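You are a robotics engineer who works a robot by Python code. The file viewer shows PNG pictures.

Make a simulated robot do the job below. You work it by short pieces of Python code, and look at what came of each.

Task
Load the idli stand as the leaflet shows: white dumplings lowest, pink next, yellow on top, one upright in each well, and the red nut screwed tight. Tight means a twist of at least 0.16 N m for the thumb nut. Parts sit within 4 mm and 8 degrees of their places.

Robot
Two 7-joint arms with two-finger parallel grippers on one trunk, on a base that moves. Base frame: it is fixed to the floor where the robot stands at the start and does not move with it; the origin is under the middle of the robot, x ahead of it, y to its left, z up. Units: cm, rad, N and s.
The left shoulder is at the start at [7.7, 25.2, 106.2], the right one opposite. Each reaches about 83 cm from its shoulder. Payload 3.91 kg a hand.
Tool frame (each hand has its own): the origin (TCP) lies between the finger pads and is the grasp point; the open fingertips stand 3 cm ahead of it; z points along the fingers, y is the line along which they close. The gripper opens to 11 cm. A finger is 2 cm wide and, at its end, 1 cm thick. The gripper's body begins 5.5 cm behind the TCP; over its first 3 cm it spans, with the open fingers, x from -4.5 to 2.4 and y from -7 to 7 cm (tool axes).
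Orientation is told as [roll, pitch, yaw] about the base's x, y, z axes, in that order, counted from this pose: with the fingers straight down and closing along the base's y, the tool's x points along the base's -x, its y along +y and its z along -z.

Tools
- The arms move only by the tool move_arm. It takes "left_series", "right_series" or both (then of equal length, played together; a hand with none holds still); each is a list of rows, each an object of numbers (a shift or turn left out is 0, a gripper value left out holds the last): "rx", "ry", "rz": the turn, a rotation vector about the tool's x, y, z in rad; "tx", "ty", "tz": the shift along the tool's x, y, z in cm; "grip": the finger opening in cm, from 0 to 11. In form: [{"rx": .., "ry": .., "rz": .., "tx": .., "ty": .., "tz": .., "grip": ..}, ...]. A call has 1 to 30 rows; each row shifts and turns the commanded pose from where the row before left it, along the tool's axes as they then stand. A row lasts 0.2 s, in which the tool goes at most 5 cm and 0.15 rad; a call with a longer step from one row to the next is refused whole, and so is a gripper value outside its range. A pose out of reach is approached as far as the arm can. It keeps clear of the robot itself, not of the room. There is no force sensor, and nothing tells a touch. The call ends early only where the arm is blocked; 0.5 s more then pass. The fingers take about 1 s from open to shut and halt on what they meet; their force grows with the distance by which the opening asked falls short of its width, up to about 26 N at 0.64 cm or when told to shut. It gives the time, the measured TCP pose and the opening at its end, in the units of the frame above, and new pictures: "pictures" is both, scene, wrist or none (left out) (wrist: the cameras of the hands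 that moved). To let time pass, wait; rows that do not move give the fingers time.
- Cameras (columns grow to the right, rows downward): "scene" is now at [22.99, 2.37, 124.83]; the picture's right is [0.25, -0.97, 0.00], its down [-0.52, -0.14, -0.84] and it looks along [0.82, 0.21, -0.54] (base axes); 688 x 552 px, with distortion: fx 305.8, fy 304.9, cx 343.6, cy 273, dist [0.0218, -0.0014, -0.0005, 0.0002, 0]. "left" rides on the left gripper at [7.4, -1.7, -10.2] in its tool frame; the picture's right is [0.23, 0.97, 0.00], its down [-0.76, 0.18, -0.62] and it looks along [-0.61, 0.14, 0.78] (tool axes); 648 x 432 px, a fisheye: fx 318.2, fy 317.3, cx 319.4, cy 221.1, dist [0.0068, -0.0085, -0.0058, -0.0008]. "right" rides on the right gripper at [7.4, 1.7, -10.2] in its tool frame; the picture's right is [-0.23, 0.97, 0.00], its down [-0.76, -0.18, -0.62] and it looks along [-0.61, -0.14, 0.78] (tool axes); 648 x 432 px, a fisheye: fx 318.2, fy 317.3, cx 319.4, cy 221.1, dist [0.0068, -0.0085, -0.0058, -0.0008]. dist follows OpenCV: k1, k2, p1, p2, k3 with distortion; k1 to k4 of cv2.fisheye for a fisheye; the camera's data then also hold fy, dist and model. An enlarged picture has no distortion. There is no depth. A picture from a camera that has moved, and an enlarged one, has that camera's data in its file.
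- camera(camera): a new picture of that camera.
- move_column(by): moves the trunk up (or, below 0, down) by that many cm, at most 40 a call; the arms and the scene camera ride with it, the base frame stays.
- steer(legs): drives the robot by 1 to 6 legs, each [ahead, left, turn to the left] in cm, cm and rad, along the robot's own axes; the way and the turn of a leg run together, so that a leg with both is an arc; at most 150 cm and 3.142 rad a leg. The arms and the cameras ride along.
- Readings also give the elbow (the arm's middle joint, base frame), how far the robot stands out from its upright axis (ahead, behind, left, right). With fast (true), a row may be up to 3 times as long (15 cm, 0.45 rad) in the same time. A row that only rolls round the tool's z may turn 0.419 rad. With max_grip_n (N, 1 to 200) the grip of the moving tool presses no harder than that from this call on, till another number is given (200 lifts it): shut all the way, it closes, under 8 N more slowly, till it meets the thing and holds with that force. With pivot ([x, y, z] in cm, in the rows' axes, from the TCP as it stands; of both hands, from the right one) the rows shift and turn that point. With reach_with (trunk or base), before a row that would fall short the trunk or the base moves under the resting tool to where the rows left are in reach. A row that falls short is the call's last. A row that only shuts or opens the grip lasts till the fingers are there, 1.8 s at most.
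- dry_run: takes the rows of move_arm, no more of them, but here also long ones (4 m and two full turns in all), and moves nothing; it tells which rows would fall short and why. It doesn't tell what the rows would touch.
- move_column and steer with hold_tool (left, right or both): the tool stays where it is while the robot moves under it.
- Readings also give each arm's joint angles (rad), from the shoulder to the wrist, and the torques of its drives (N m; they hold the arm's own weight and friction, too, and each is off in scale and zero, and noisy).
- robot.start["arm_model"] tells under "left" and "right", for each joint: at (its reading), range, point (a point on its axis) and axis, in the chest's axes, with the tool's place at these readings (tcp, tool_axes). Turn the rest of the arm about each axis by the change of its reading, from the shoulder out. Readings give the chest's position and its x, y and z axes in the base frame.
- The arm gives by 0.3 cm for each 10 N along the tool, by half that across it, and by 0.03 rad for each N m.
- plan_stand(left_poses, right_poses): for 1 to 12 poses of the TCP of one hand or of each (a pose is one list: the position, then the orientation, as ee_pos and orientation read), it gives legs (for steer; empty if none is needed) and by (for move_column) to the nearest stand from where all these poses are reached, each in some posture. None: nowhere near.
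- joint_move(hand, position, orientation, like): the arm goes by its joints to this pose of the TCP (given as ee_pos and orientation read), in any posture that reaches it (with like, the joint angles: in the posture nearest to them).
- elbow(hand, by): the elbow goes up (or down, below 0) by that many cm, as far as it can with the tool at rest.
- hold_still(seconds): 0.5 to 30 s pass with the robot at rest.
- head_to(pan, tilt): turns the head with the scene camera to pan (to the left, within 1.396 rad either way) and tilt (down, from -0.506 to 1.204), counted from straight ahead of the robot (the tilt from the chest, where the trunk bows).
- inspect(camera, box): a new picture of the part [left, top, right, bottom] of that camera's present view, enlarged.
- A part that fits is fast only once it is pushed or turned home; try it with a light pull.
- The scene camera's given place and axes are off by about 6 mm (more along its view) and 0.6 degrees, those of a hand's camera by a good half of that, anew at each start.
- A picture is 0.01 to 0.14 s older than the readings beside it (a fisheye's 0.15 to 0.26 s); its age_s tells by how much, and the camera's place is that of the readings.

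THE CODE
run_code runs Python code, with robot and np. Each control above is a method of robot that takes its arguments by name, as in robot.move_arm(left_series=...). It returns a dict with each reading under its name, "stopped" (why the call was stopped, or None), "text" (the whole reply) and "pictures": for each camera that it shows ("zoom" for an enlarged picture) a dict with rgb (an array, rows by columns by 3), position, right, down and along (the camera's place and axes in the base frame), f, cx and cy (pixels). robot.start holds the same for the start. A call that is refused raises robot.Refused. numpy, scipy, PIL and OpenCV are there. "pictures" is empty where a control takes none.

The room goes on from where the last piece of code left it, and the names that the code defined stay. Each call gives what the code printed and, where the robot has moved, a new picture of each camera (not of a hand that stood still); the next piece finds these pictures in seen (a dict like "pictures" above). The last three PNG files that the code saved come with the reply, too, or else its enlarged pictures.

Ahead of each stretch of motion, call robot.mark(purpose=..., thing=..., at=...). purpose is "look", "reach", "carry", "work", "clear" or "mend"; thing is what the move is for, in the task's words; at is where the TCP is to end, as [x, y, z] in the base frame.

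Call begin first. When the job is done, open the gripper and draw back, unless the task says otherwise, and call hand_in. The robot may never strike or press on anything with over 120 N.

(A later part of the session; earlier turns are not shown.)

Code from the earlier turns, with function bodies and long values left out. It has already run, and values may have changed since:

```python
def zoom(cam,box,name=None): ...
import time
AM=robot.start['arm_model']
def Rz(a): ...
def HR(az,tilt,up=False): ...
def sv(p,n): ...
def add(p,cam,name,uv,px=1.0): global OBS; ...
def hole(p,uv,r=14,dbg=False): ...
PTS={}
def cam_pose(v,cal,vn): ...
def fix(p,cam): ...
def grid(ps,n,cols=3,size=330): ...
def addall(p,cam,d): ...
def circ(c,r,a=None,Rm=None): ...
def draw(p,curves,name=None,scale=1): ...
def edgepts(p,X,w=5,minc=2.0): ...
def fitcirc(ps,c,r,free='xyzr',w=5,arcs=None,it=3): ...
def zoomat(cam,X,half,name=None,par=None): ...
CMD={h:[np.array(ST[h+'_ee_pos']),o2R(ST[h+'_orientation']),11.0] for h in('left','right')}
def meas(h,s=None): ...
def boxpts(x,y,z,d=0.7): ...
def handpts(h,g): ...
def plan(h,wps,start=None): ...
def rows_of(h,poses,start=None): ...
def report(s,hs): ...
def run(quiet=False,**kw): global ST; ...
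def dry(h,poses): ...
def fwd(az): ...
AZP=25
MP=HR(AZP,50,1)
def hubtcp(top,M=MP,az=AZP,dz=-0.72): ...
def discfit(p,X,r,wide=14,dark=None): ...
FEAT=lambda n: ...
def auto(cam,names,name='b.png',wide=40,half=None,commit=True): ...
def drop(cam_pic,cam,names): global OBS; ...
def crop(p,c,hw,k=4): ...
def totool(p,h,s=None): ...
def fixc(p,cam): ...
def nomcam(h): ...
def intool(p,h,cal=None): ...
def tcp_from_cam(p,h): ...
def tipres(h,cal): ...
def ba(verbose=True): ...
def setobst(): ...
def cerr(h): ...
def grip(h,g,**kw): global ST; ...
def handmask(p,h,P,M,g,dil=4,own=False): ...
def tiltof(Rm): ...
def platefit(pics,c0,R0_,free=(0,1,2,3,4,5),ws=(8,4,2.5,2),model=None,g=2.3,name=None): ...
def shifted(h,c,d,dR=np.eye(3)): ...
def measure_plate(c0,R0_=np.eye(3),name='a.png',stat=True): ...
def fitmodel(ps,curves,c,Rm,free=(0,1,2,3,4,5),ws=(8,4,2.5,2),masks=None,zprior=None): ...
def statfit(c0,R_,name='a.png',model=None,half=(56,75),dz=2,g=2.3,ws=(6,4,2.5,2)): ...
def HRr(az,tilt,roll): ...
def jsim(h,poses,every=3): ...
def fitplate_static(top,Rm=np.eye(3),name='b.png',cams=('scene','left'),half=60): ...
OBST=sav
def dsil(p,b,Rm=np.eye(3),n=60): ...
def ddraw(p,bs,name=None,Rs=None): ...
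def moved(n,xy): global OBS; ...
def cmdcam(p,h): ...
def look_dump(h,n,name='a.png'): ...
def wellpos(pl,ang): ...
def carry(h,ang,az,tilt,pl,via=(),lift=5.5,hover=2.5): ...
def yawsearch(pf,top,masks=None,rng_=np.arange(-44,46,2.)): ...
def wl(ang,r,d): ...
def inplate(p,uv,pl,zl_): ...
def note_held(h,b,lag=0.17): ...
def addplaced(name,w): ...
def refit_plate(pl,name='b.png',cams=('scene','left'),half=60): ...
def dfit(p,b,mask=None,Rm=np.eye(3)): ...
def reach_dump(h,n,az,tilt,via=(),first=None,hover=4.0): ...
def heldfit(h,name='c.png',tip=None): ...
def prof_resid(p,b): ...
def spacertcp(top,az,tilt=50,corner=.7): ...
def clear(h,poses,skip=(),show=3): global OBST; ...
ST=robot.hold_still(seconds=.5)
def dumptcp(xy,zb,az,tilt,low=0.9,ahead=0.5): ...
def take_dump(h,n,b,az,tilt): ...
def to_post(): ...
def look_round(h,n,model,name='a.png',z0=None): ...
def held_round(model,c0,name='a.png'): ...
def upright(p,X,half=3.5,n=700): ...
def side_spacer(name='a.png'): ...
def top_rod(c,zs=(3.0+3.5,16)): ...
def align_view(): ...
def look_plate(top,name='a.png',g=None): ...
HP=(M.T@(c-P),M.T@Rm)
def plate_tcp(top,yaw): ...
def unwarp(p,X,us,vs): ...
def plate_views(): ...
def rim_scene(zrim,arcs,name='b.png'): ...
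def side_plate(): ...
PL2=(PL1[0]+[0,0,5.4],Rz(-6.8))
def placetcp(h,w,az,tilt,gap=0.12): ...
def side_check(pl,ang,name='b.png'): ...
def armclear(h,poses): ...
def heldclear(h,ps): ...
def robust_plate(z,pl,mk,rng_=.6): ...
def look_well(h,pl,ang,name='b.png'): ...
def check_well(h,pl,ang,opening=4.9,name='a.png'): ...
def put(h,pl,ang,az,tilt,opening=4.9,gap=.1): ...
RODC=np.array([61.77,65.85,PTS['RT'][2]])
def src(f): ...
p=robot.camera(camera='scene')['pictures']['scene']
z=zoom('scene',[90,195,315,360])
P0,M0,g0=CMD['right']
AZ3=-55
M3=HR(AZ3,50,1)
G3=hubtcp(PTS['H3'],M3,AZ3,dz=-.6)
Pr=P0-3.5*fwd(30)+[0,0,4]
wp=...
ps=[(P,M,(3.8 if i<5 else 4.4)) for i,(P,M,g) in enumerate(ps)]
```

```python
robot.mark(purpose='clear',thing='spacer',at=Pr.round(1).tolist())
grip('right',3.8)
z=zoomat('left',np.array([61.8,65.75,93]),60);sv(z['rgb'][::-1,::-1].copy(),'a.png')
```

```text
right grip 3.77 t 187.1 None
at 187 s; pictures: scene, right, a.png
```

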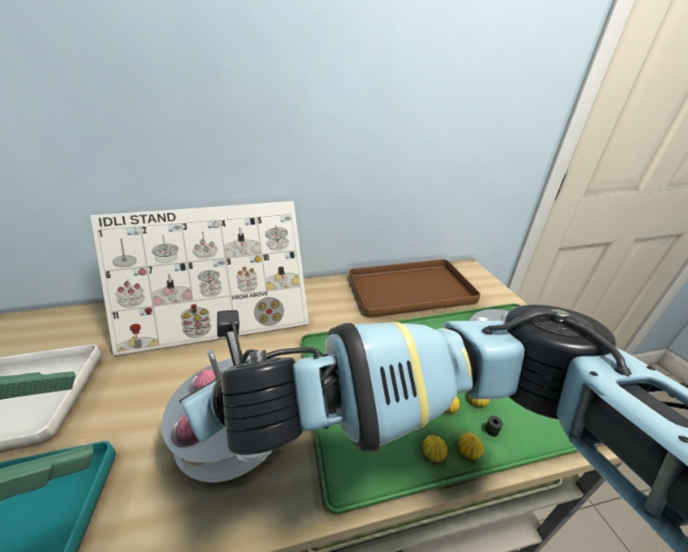

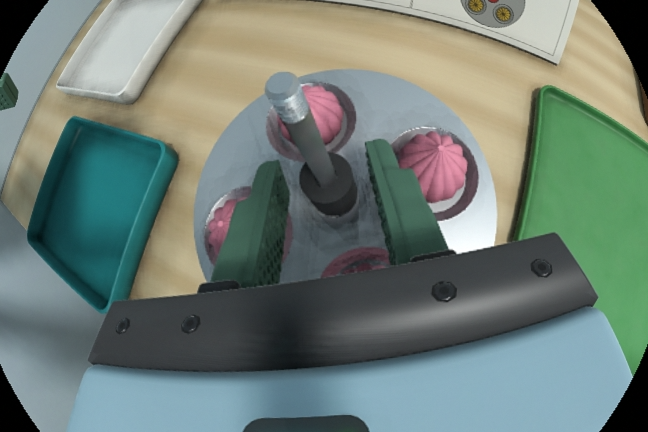

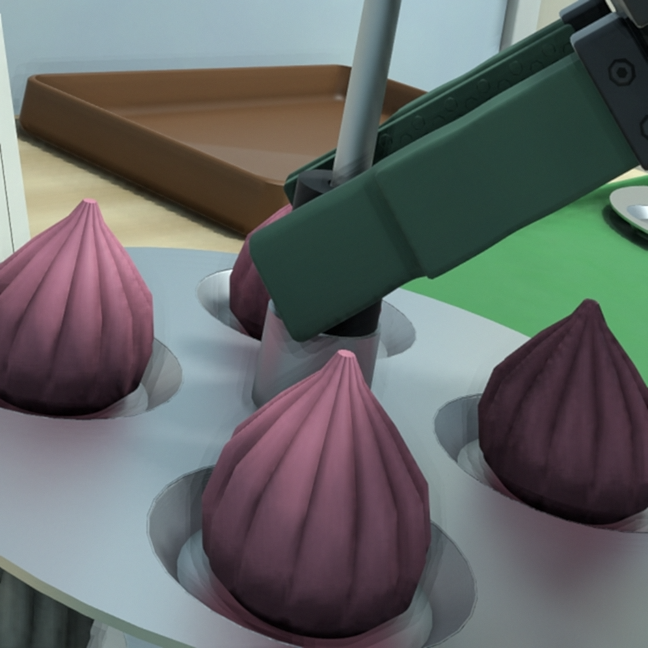

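```python
robot.mark(purpose='reach',thing='third plate',at=G3.round(1).tolist())
run(right=ps)
c3,R3=look_plate(PTS['H3'],'a.png')
z=zoomat('left',np.array([61.8,65.75,93]),60);sv(z['rgb'][::-1,::-1].copy(),'b.png')
```

```text
right t 191.3 stopped None pos [71.08  6.63 90.36] err [ 0.093 -0.128 -0.033] rot err [-0.194  1.435 -0.193] grip 4.38 
  q [1.71, 0.96, -1.44, 1.504, 0.511, -1.421, -1.508] elbow [35.54, 5.74, 107.63] tq [23.71, 2.38, 6.33, -0.35, -0.43, 0.13, 0.19]
plate [71.91   5.362 84.825] off [-0.028 -0.038 -0.24 ] (array([ 0.21, -0.06]), np.float64(0.3)) ([693, 433], 0.25, 0.97) in hand [-3.19   0.045  4.861]
at 191 s; pictures: scene, right, a.png, b.png
```

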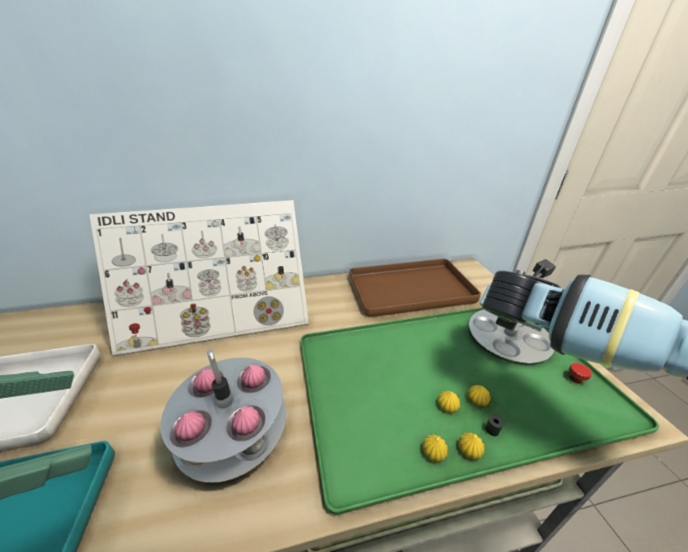

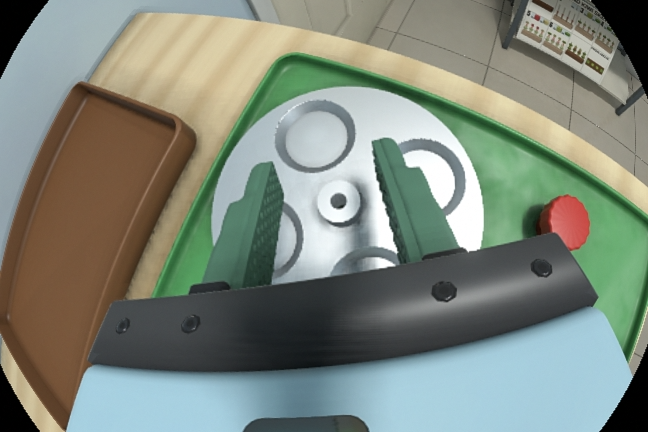

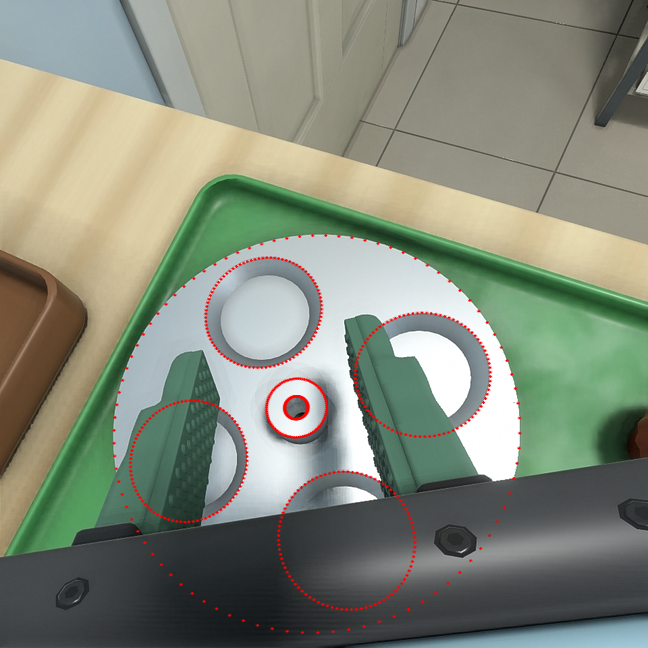

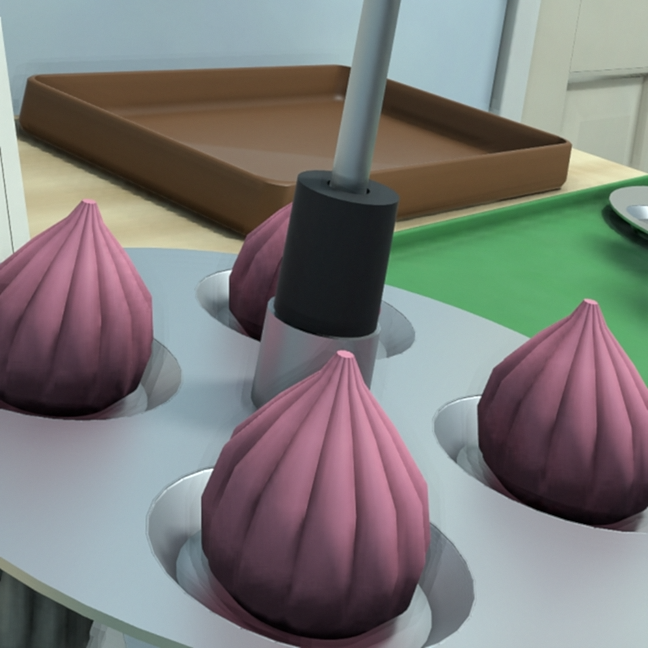

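```python
G=c3-M3@[-.03,0,2.05];print(G)
run(right=plan('right',[dict(P=G+[0,0,1],v=1.5),dict(P=G,v=.8)]))
c,Rm=look_plate(c3,'a.png',R3)
```

```text
[71.02   6.633 86.166]
right t 192.5 stopped None pos [70.98  6.57 86.18] err [-0.04  -0.063  0.014] rot err [-2.2    0.81   0.039] grip 4.38 
  q [1.642, 0.932, -1.454, 1.443, 0.466, -1.353, -1.459] elbow [35.42, 6.32, 106.0] tq [23.26, 2.16, 5.98, -0.25, -0.46, 0.09, 0.31]
plate [71.875  5.434 84.837] off [-0.036  0.072  0.012] (array([ 0.02, -0.13]), np.float64(0.2)) ([752, 353], 0.24, 0.95) in hand [-0.072 -0.012  1.982]
at 193 s; pictures: scene, right, a.png
```

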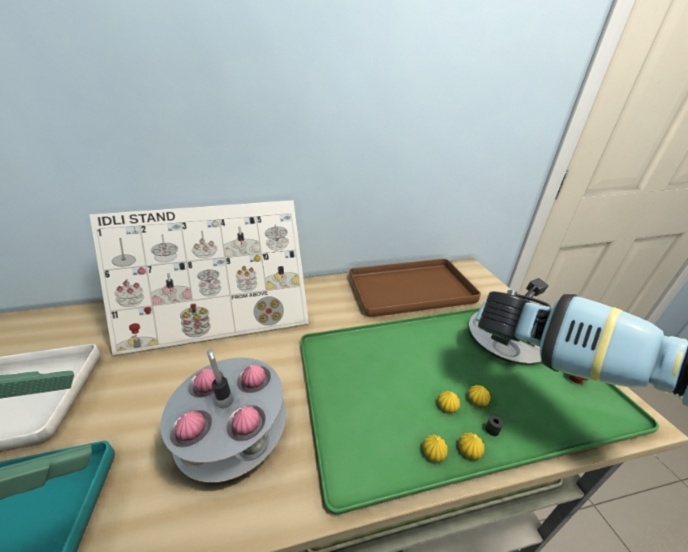

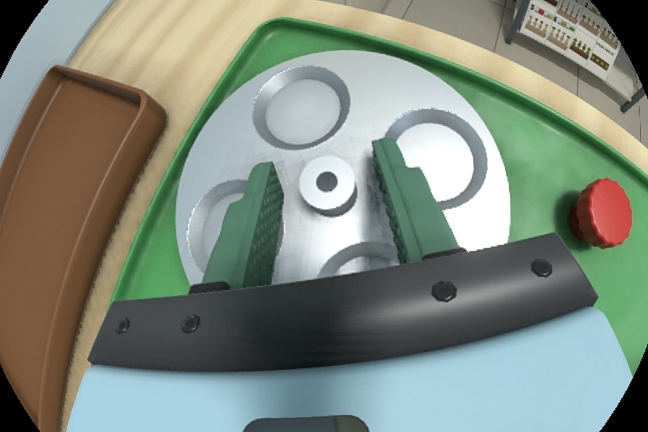

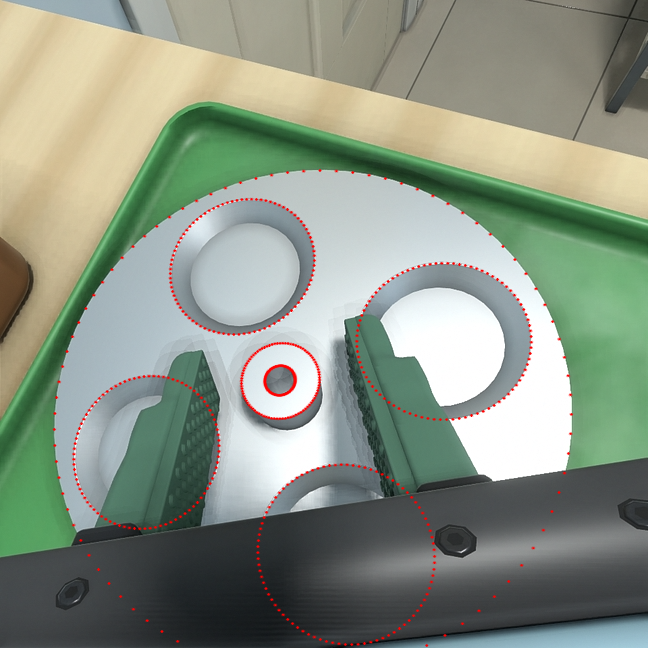

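```python
parN=robot.camera(camera='right')['pictures']['right'];zN1=cmdcam(zoom('right',[540,160,648,268]),'right');sv(zN1,'b.png')
grip('right',0,max_grip_n=200)
c,Rm=look_plate(c,'a.png',Rm);P,M,g=CMD['right'];HP=(M.T@(c-P),M.T@Rm)
T3,MT3=plate_tcp(RODC+[0,0,3.6],83.2);print(T3,np.degrees(np.arctan2(MT3[1,2],MT3[0,2])))
wp=[dict(P=P+[0,0,6],v=2.0,r=3),dict(P=[67,24,101],M=HR(-30,50,1),r=6),dict(P=[63,44,T3[2]+.6],M=HR(5,50,1),r=5),dict(P=T3+[0,-4,0.3],M=MT3,r=2),dict(P=T3,v=1.5)]
ps=plan('right',wp);print(len(ps));clear('right',ps[2:],skip=('H3','H3p'));jsim('right',ps);dry('right',ps)
for P_,M_,g_ in ps:
    cc=P_+M_@HP[0];print(cc.round(1),round(np.linalg.norm(cc[:2]-RODC[:2]),1),end=' | ')
```

```text
right grip 2.33 t 193.3 None
plate [71.913  5.443 84.855] off [0.039 0.009 0.018] (array([ 0.04, -0.04]), np.float64(0.2)) ([696, 285], 0.24, 0.94) in hand [-0.049 -0.049  1.982]
[ 60.48   65.109 106.33 ] 27.974200839675106
21
 clearance [(('fingers', 'rod'), (2.22, 18)), (('fingers', 'table'), (6.65, 0)), (('fingers', 'p315t'), (10.55, 16))] [(('body', 'table'), (9.43, 0)), (('body', 'rod'), (9.46, 18)), (('body', 'N'), (9.7, 0))]
 model: margin 0.36 lowest elbow 106.6 miss 0.0 end q [ 1.99  0.19 -1.39  1.88  0.77 -1.41 -1.95]
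every row is in reach
[71.9  5.4 86.8] 61.3 | [71.9  5.5 88.7] 61.2 | [71.8  6.  90.3] 60.7 | [71.3  8.5 92.4] 58.1 | [70.6 12.  94.1] 54.6 | [69.9 15.5 95.8] 51.0 | [69.2 18.9 97.5] 47.5 | [68.5 22.5 99.1] 43.9 | [ 67.8  26.1 100.4] 40.2 | [ 67.2  29.9 101.6] 36.3 | [ 66.5  33.7 102.6] 32.5 | [ 65.8  37.5 103.7] 28.6 | [ 65.   41.3 104.7] 24.7 | [ 64.4  45.2 105.4] 20.8 | [ 63.7  49.1 105.5] 16.9 | [ 63.1  53.1 105.5] 12.9 | [ 62.5  57.  105.4] 8.9 | [ 61.9  60.9 105.3] 4.9 | [ 61.8  63.  105.2] 2.9 | [ 61.8  64.4 105.1] 1.4 | [ 61.8  65.8 105. ] 0.0 |
at 193 s; pictures: scene, right, b.png, a.png
```

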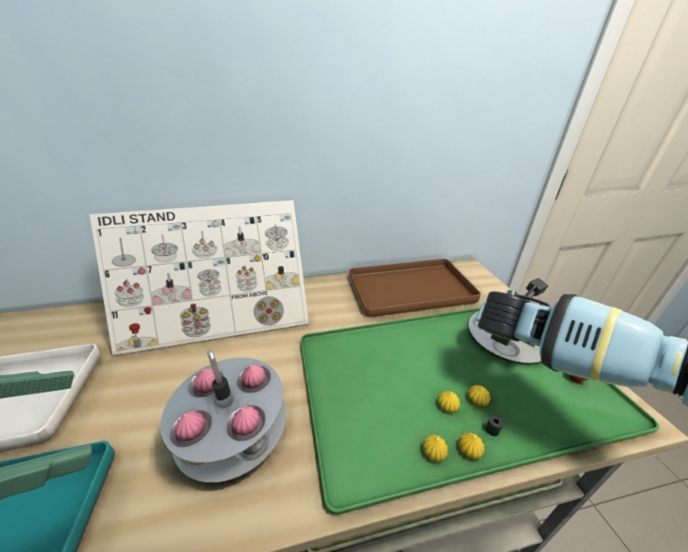

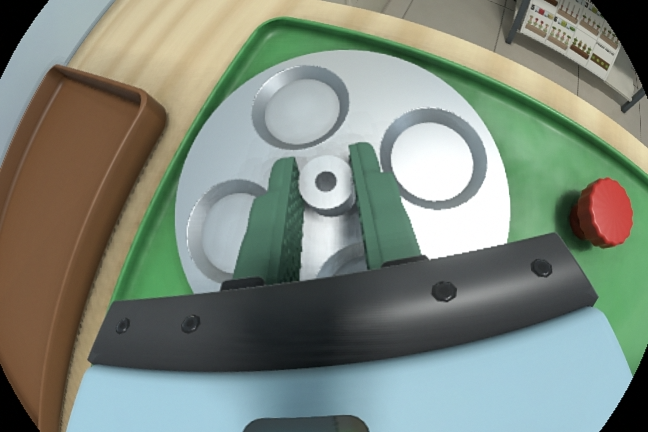

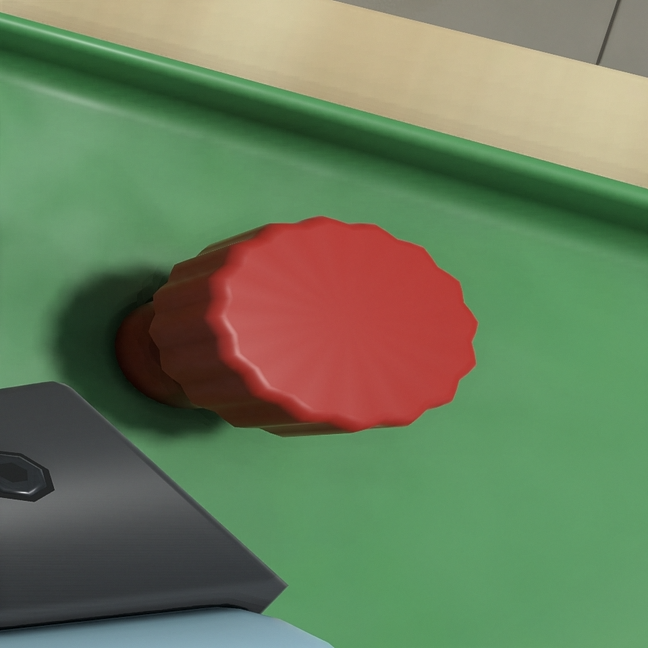

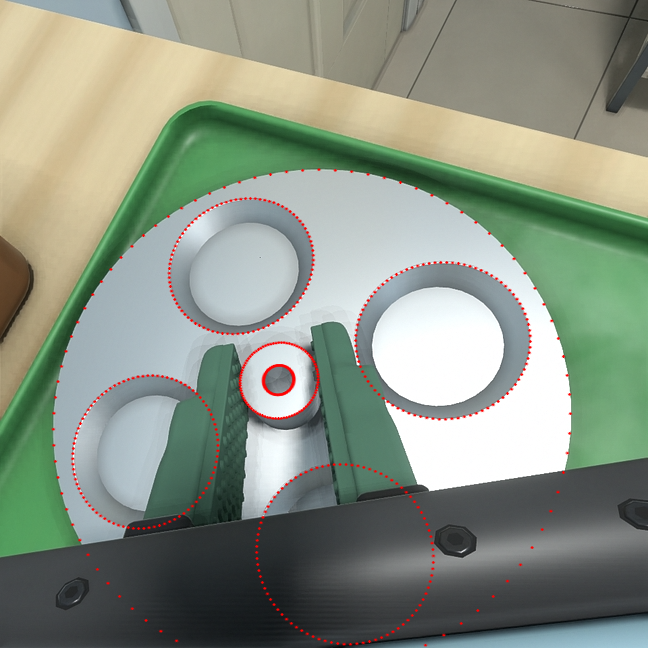

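```python
robot.mark(purpose='carry',thing='third plate',at=(T3-[0,0,7.4]).round(1).tolist())
run(right=ps)
time.sleep(.3)
c,Rm=look_plate(CMD['right'][0]+CMD['right'][1]@HP[0],'c.png',CMD['right'][1]@HP[1])
plate_views()
```

```text
right t 198.0 stopped None pos [ 60.48  65.3  106.66] err [0.    0.191 0.33 ] rot err [-2.671  4.996  5.351] grip 2.33 
  q [1.983, 0.182, -1.396, 1.868, 0.78, -1.396, -1.957] elbow [47.86, 28.09, 113.51] tq [23.29, 0.68, 7.28, -0.9, -0.5, 0.4, 0.27]
plate [ 61.766  65.847 105.032] off [-0.004 -0.003  0.012] (array([0.11, 0.13]), np.float64(83.3)) ([682, 288], 0.24, 0.95) in hand [-0.042 -0.048  1.97 ]
left: right is [-0.835 -0.551  0.   ] D 29.349424333381382
scene: right is [ 0.321 -0.947  0.   ] D 34.77359568521261
at 198 s; pictures: scene, right, c.png, a.png, b.png
```

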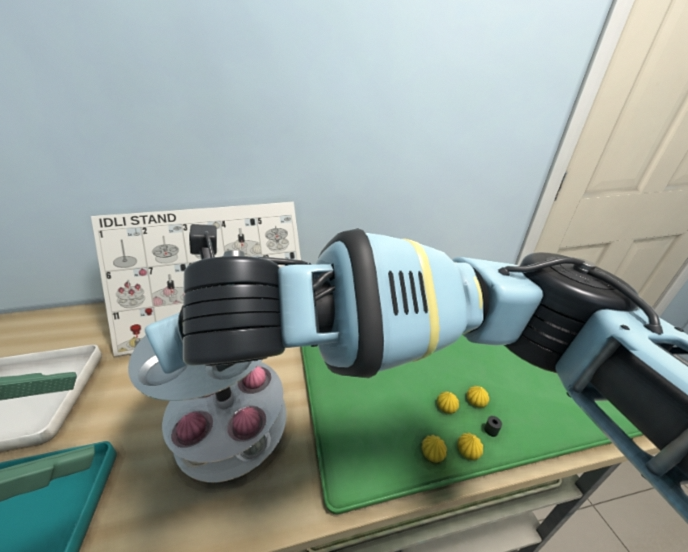

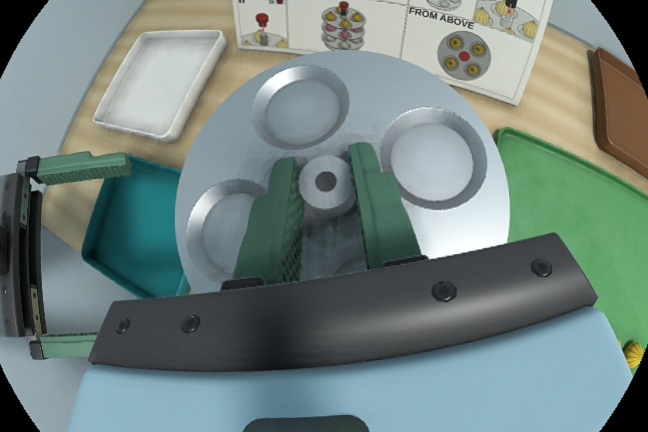

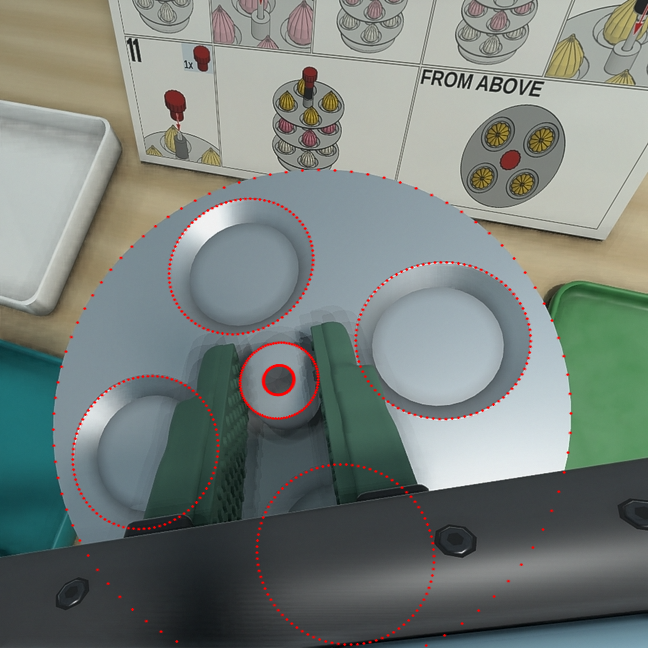

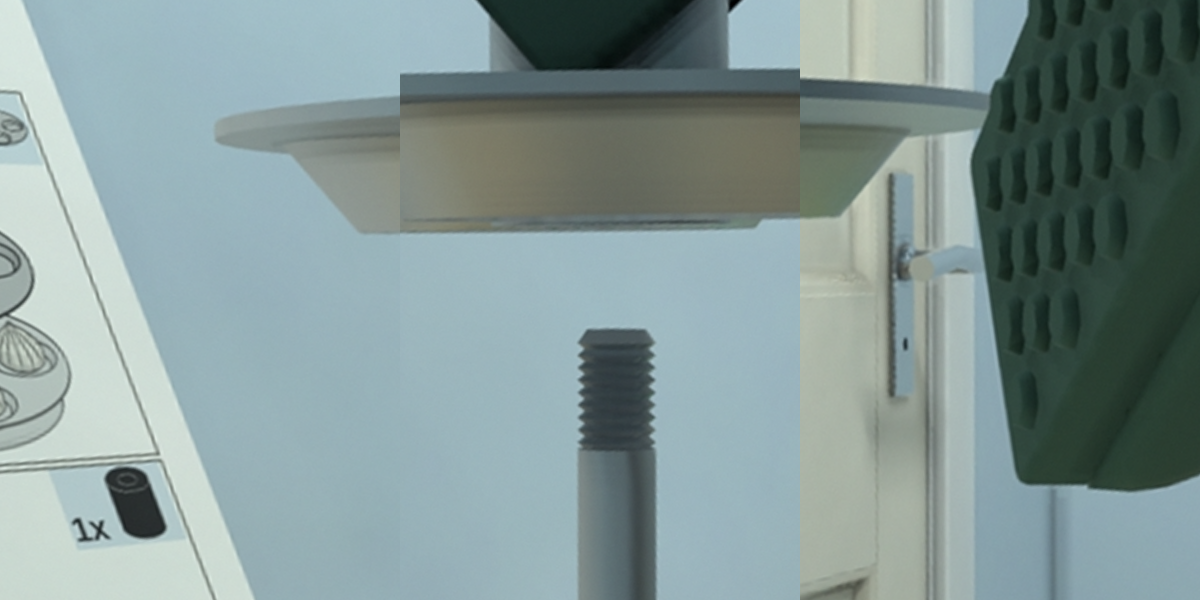

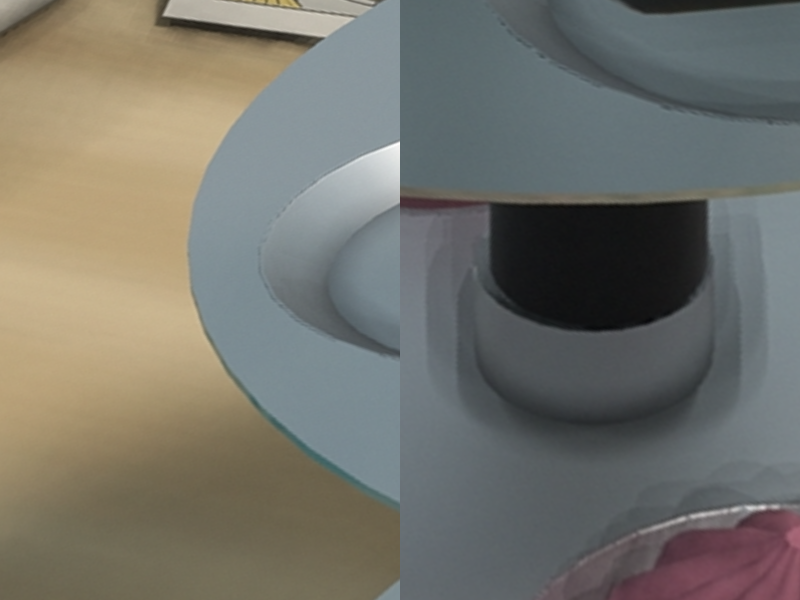

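```python
P,M,g=CMD['right']
run(right=plan('right',[dict(P=P+[0,-.06,-.7],v=.7)]))
time.sleep(.3);plate_views()
```

```text
right t 198.8 stopped None pos [ 60.41  65.02 105.74] err [-0.07  -0.029  0.11 ] rot err [3.305 4.765 3.472] grip 2.33 
  q [1.967, 0.19, -1.407, 1.876, 0.761, -1.386, -1.95] elbow [47.92, 27.71, 113.26] tq [24.43, -0.66, 7.35, -1.05, -0.57, 0.38, 0.18]
left: right is [-0.835 -0.551  0.   ] D 29.354930467949764
scene: right is [ 0.321 -0.947  0.   ] D 34.77359568521261
at 199 s; pictures: scene, right, a.png, b.png
```

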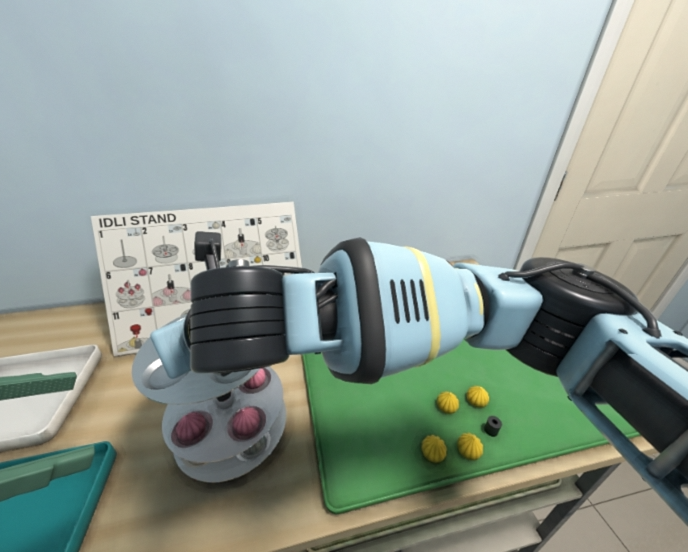

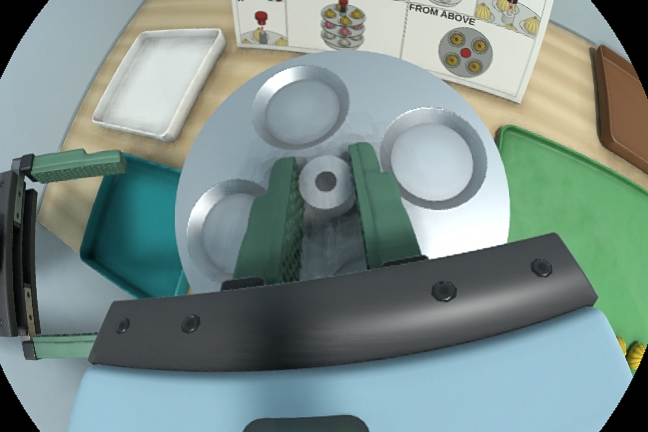

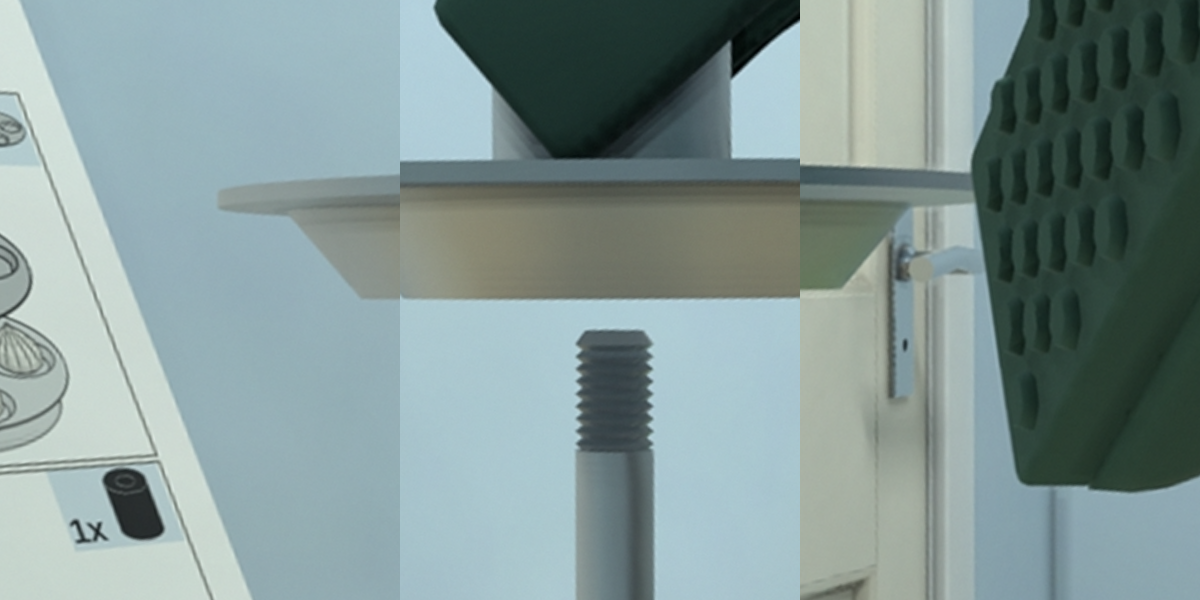

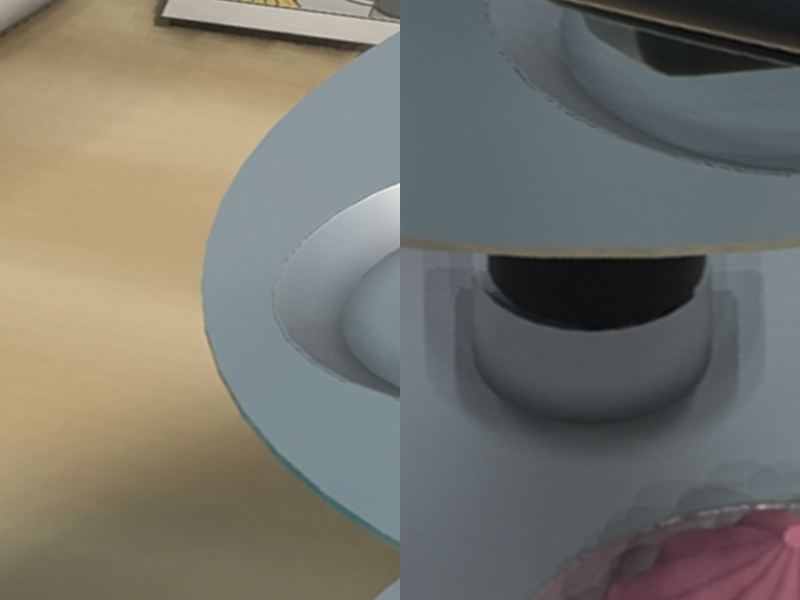

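```python
P,M,g=CMD['right']
run(right=plan('right',[dict(P=P+[0,.02,-1.15],v=.45)]))
time.sleep(.3);c,Rm=look_plate(CMD['right'][0]+CMD['right'][1]@HP[0],'c.png',CMD['right'][1]@HP[1]);side_plate()
```

```text
right t 199.7 stopped None pos [ 60.5   65.09 104.58] err [0.02  0.021 0.1  ] rot err [3.3   4.768 5.472] grip 2.33 
  q [1.948, 0.194, -1.424, 1.881, 0.737, -1.374, -1.939] elbow [47.96, 27.4, 112.3] tq [24.66, 0.05, 7.54, -0.74, -0.65, 0.43, 0.24]
plate [ 61.767  65.808 103.177] off [-0.003 -0.002  0.007] (array([0.04, 0.11]), np.float64(83.3)) ([684, 285], 0.24, 0.95) in hand [-0.045 -0.048  1.974]
at 200 s; pictures: scene, right, c.png, a.png
```

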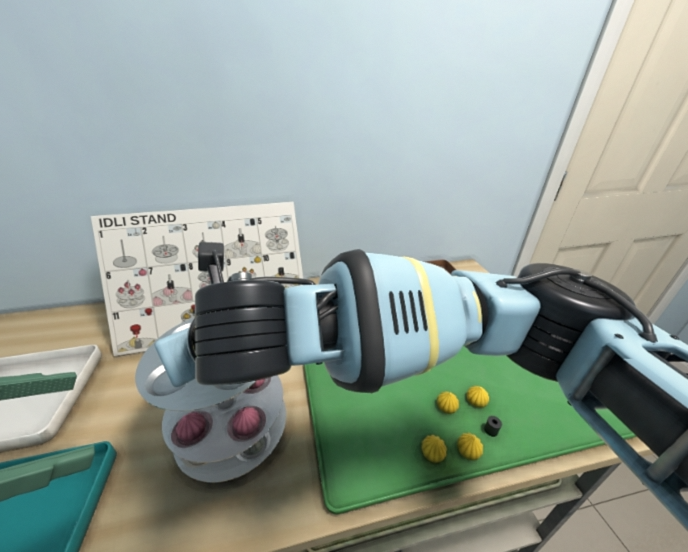

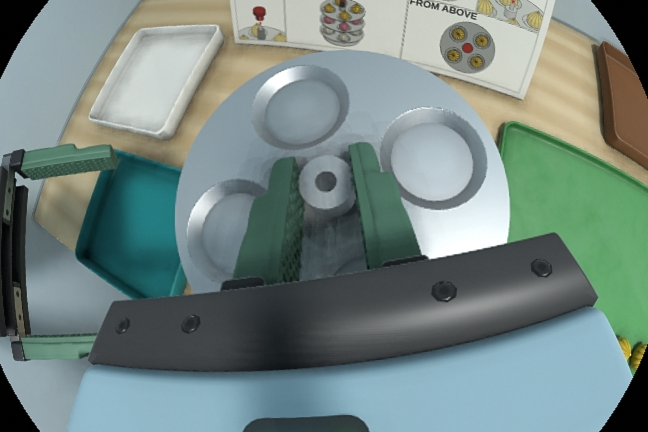

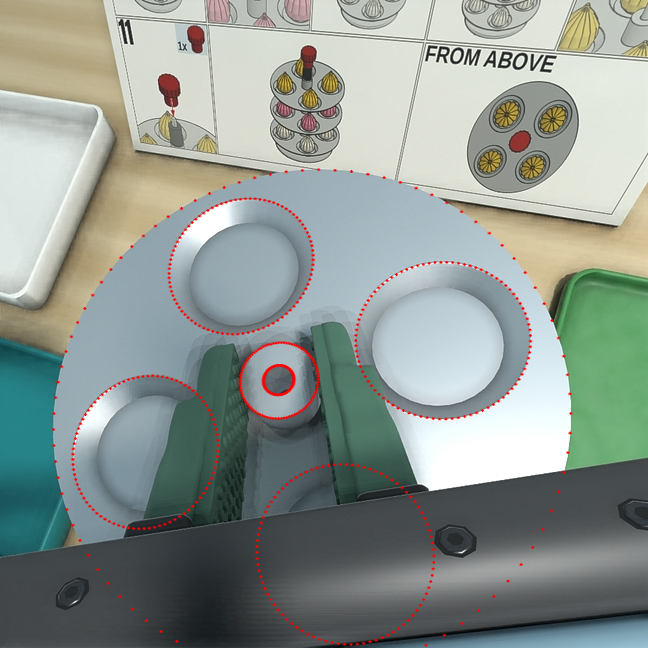

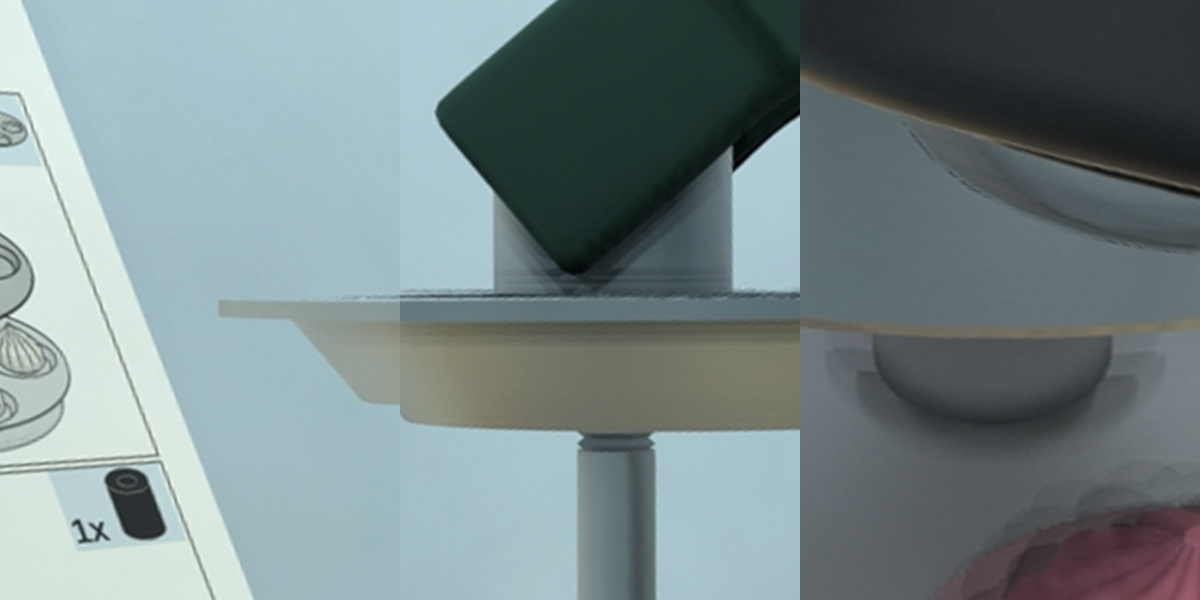

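```python
P,M,g=CMD['right']
clear('right',[(P-[0,0,5.9],M,2.4)],skip=('H3','H3p','rod'))
run(right=plan('right',[dict(P=P+[0,0,-4.6],v=1.2),dict(P=P+[0,0,-5.5],v=.6)]))
time.sleep(.3);c,Rm=look_plate(CMD['right'][0]+CMD['right'][1]@HP[0],'c.png',CMD['right'][1]@HP[1])
def side_tall(name='a.png',z0=1.5,z1=-10.5,half=75,w=4):
    X=PTS['RT'];z=fix(zoomat('left',X+[0,0,(z0+z1)/2],half),'left');n=int((z0-z1)*80);im=unwarp(z,X,np.linspace(-w,w,int(160*w)),np.linspace(z0,z1,n))[0];sv(im,name);return z
side_tall();
```

```text
clearance [(('fingers', 'p315t'), (3.37, 0)), (('fingers', 'p135t'), (3.42, 0)), (('fingers', 'p315'), (4.25, 0))] [(('body', 'p225t'), (5.71, 0)), (('body', 'p225'), (6.96, 0)), (('body', 'pl2'), (8.25, 0))]
right t 201.4 stopped None pos [60.46 65.12 99.  ] err [-0.02   0.051  0.02 ] rot err [3.3   4.768 5.472] grip 2.33 
  q [1.861, 0.202, -1.501, 1.88, 0.618, -1.319, -1.901] elbow [47.4, 27.3, 109.6] tq [24.1, -0.67, 7.0, -0.04, -0.61, 0.39, 0.23]
plate [61.768 65.808 97.673] off [-0.002 -0.002  0.003] (array([-0.02,  0.08]), np.float64(83.2)) ([643, 210], 0.24, 0.94) in hand [-0.047 -0.048  1.978]
at 201 s; pictures: scene, right, c.png, a.png
```

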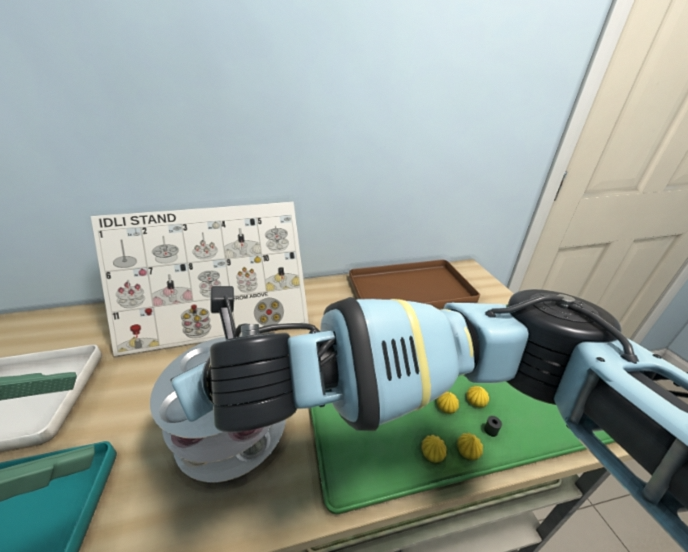

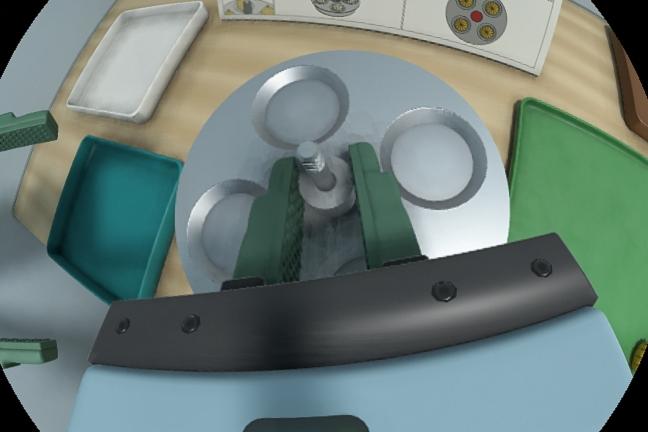

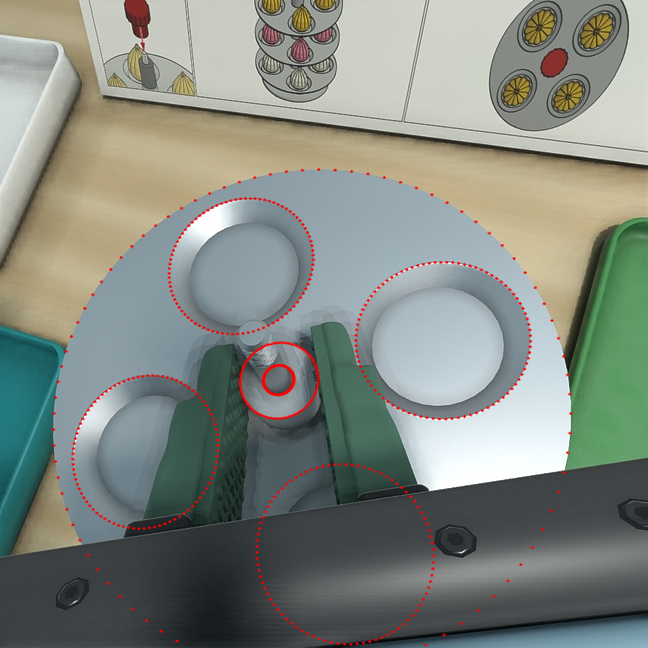

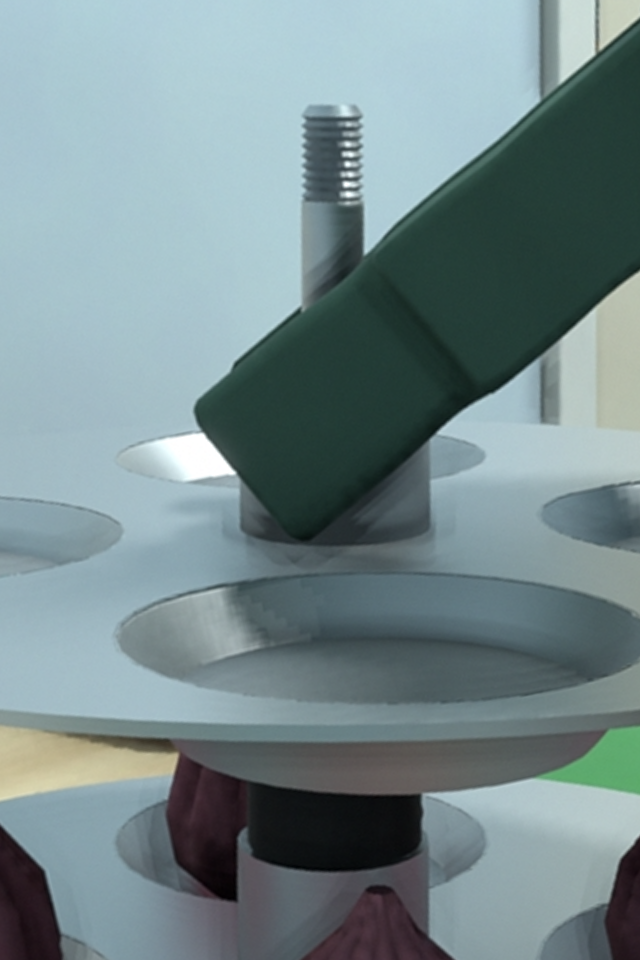

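```python
P,M,g=CMD['right']
run(right=plan('right',[dict(P=P+[0,0,-.22],v=.4)]))
robot.mark(purpose='clear',thing='third plate',at=(P-3*fwd(28)+[0,0,4]).round(1).tolist())
grip('right',4.2);time.sleep(.3)
c,Rm=look_plate(CMD['right'][0]+CMD['right'][1]@HP[0],'c.png',CMD['right'][1]@HP[1]);side_tall();
for k in('H3','H3p'): OBST.pop(k,None)
PL3=(PL2[0]+[0,0,5.4],Rz(-6.8));OBST['pl3']=[PL3[0][:2].copy(),8.8,82,PL3[0][2]-1.8];PLACED=[]
print(OBST['pl2'],OBST['pl1'])
```

```text
right t 201.8 stopped None pos [60.54 65.09 98.78] err [0.06  0.021 0.02 ] rot err [3.2   3.58  3.709] grip 2.33 
  q [1.857, 0.202, -1.504, 1.878, 0.611, -1.316, -1.899] elbow [47.42, 27.65, 109.35] tq [23.67, -0.58, 6.98, 0.52, -0.53, 0.31, 0.3]
right grip 4.2 t 202.3 None
plate [61.83  65.794 97.439] off [ 0.06  -0.016 -0.011] (array([-0.23,  0.24]), np.float64(83.3)) ([697, 275], 0.25, 0.95) in hand [-0.028 -0.007  2.023]
[array([61.8 , 65.75]), 8.8, 82, np.float64(90.42)] [array([61.782, 65.724]), 8.8, 82, 85.0]
at 202 s; pictures: scene, right, c.png, a.png
```

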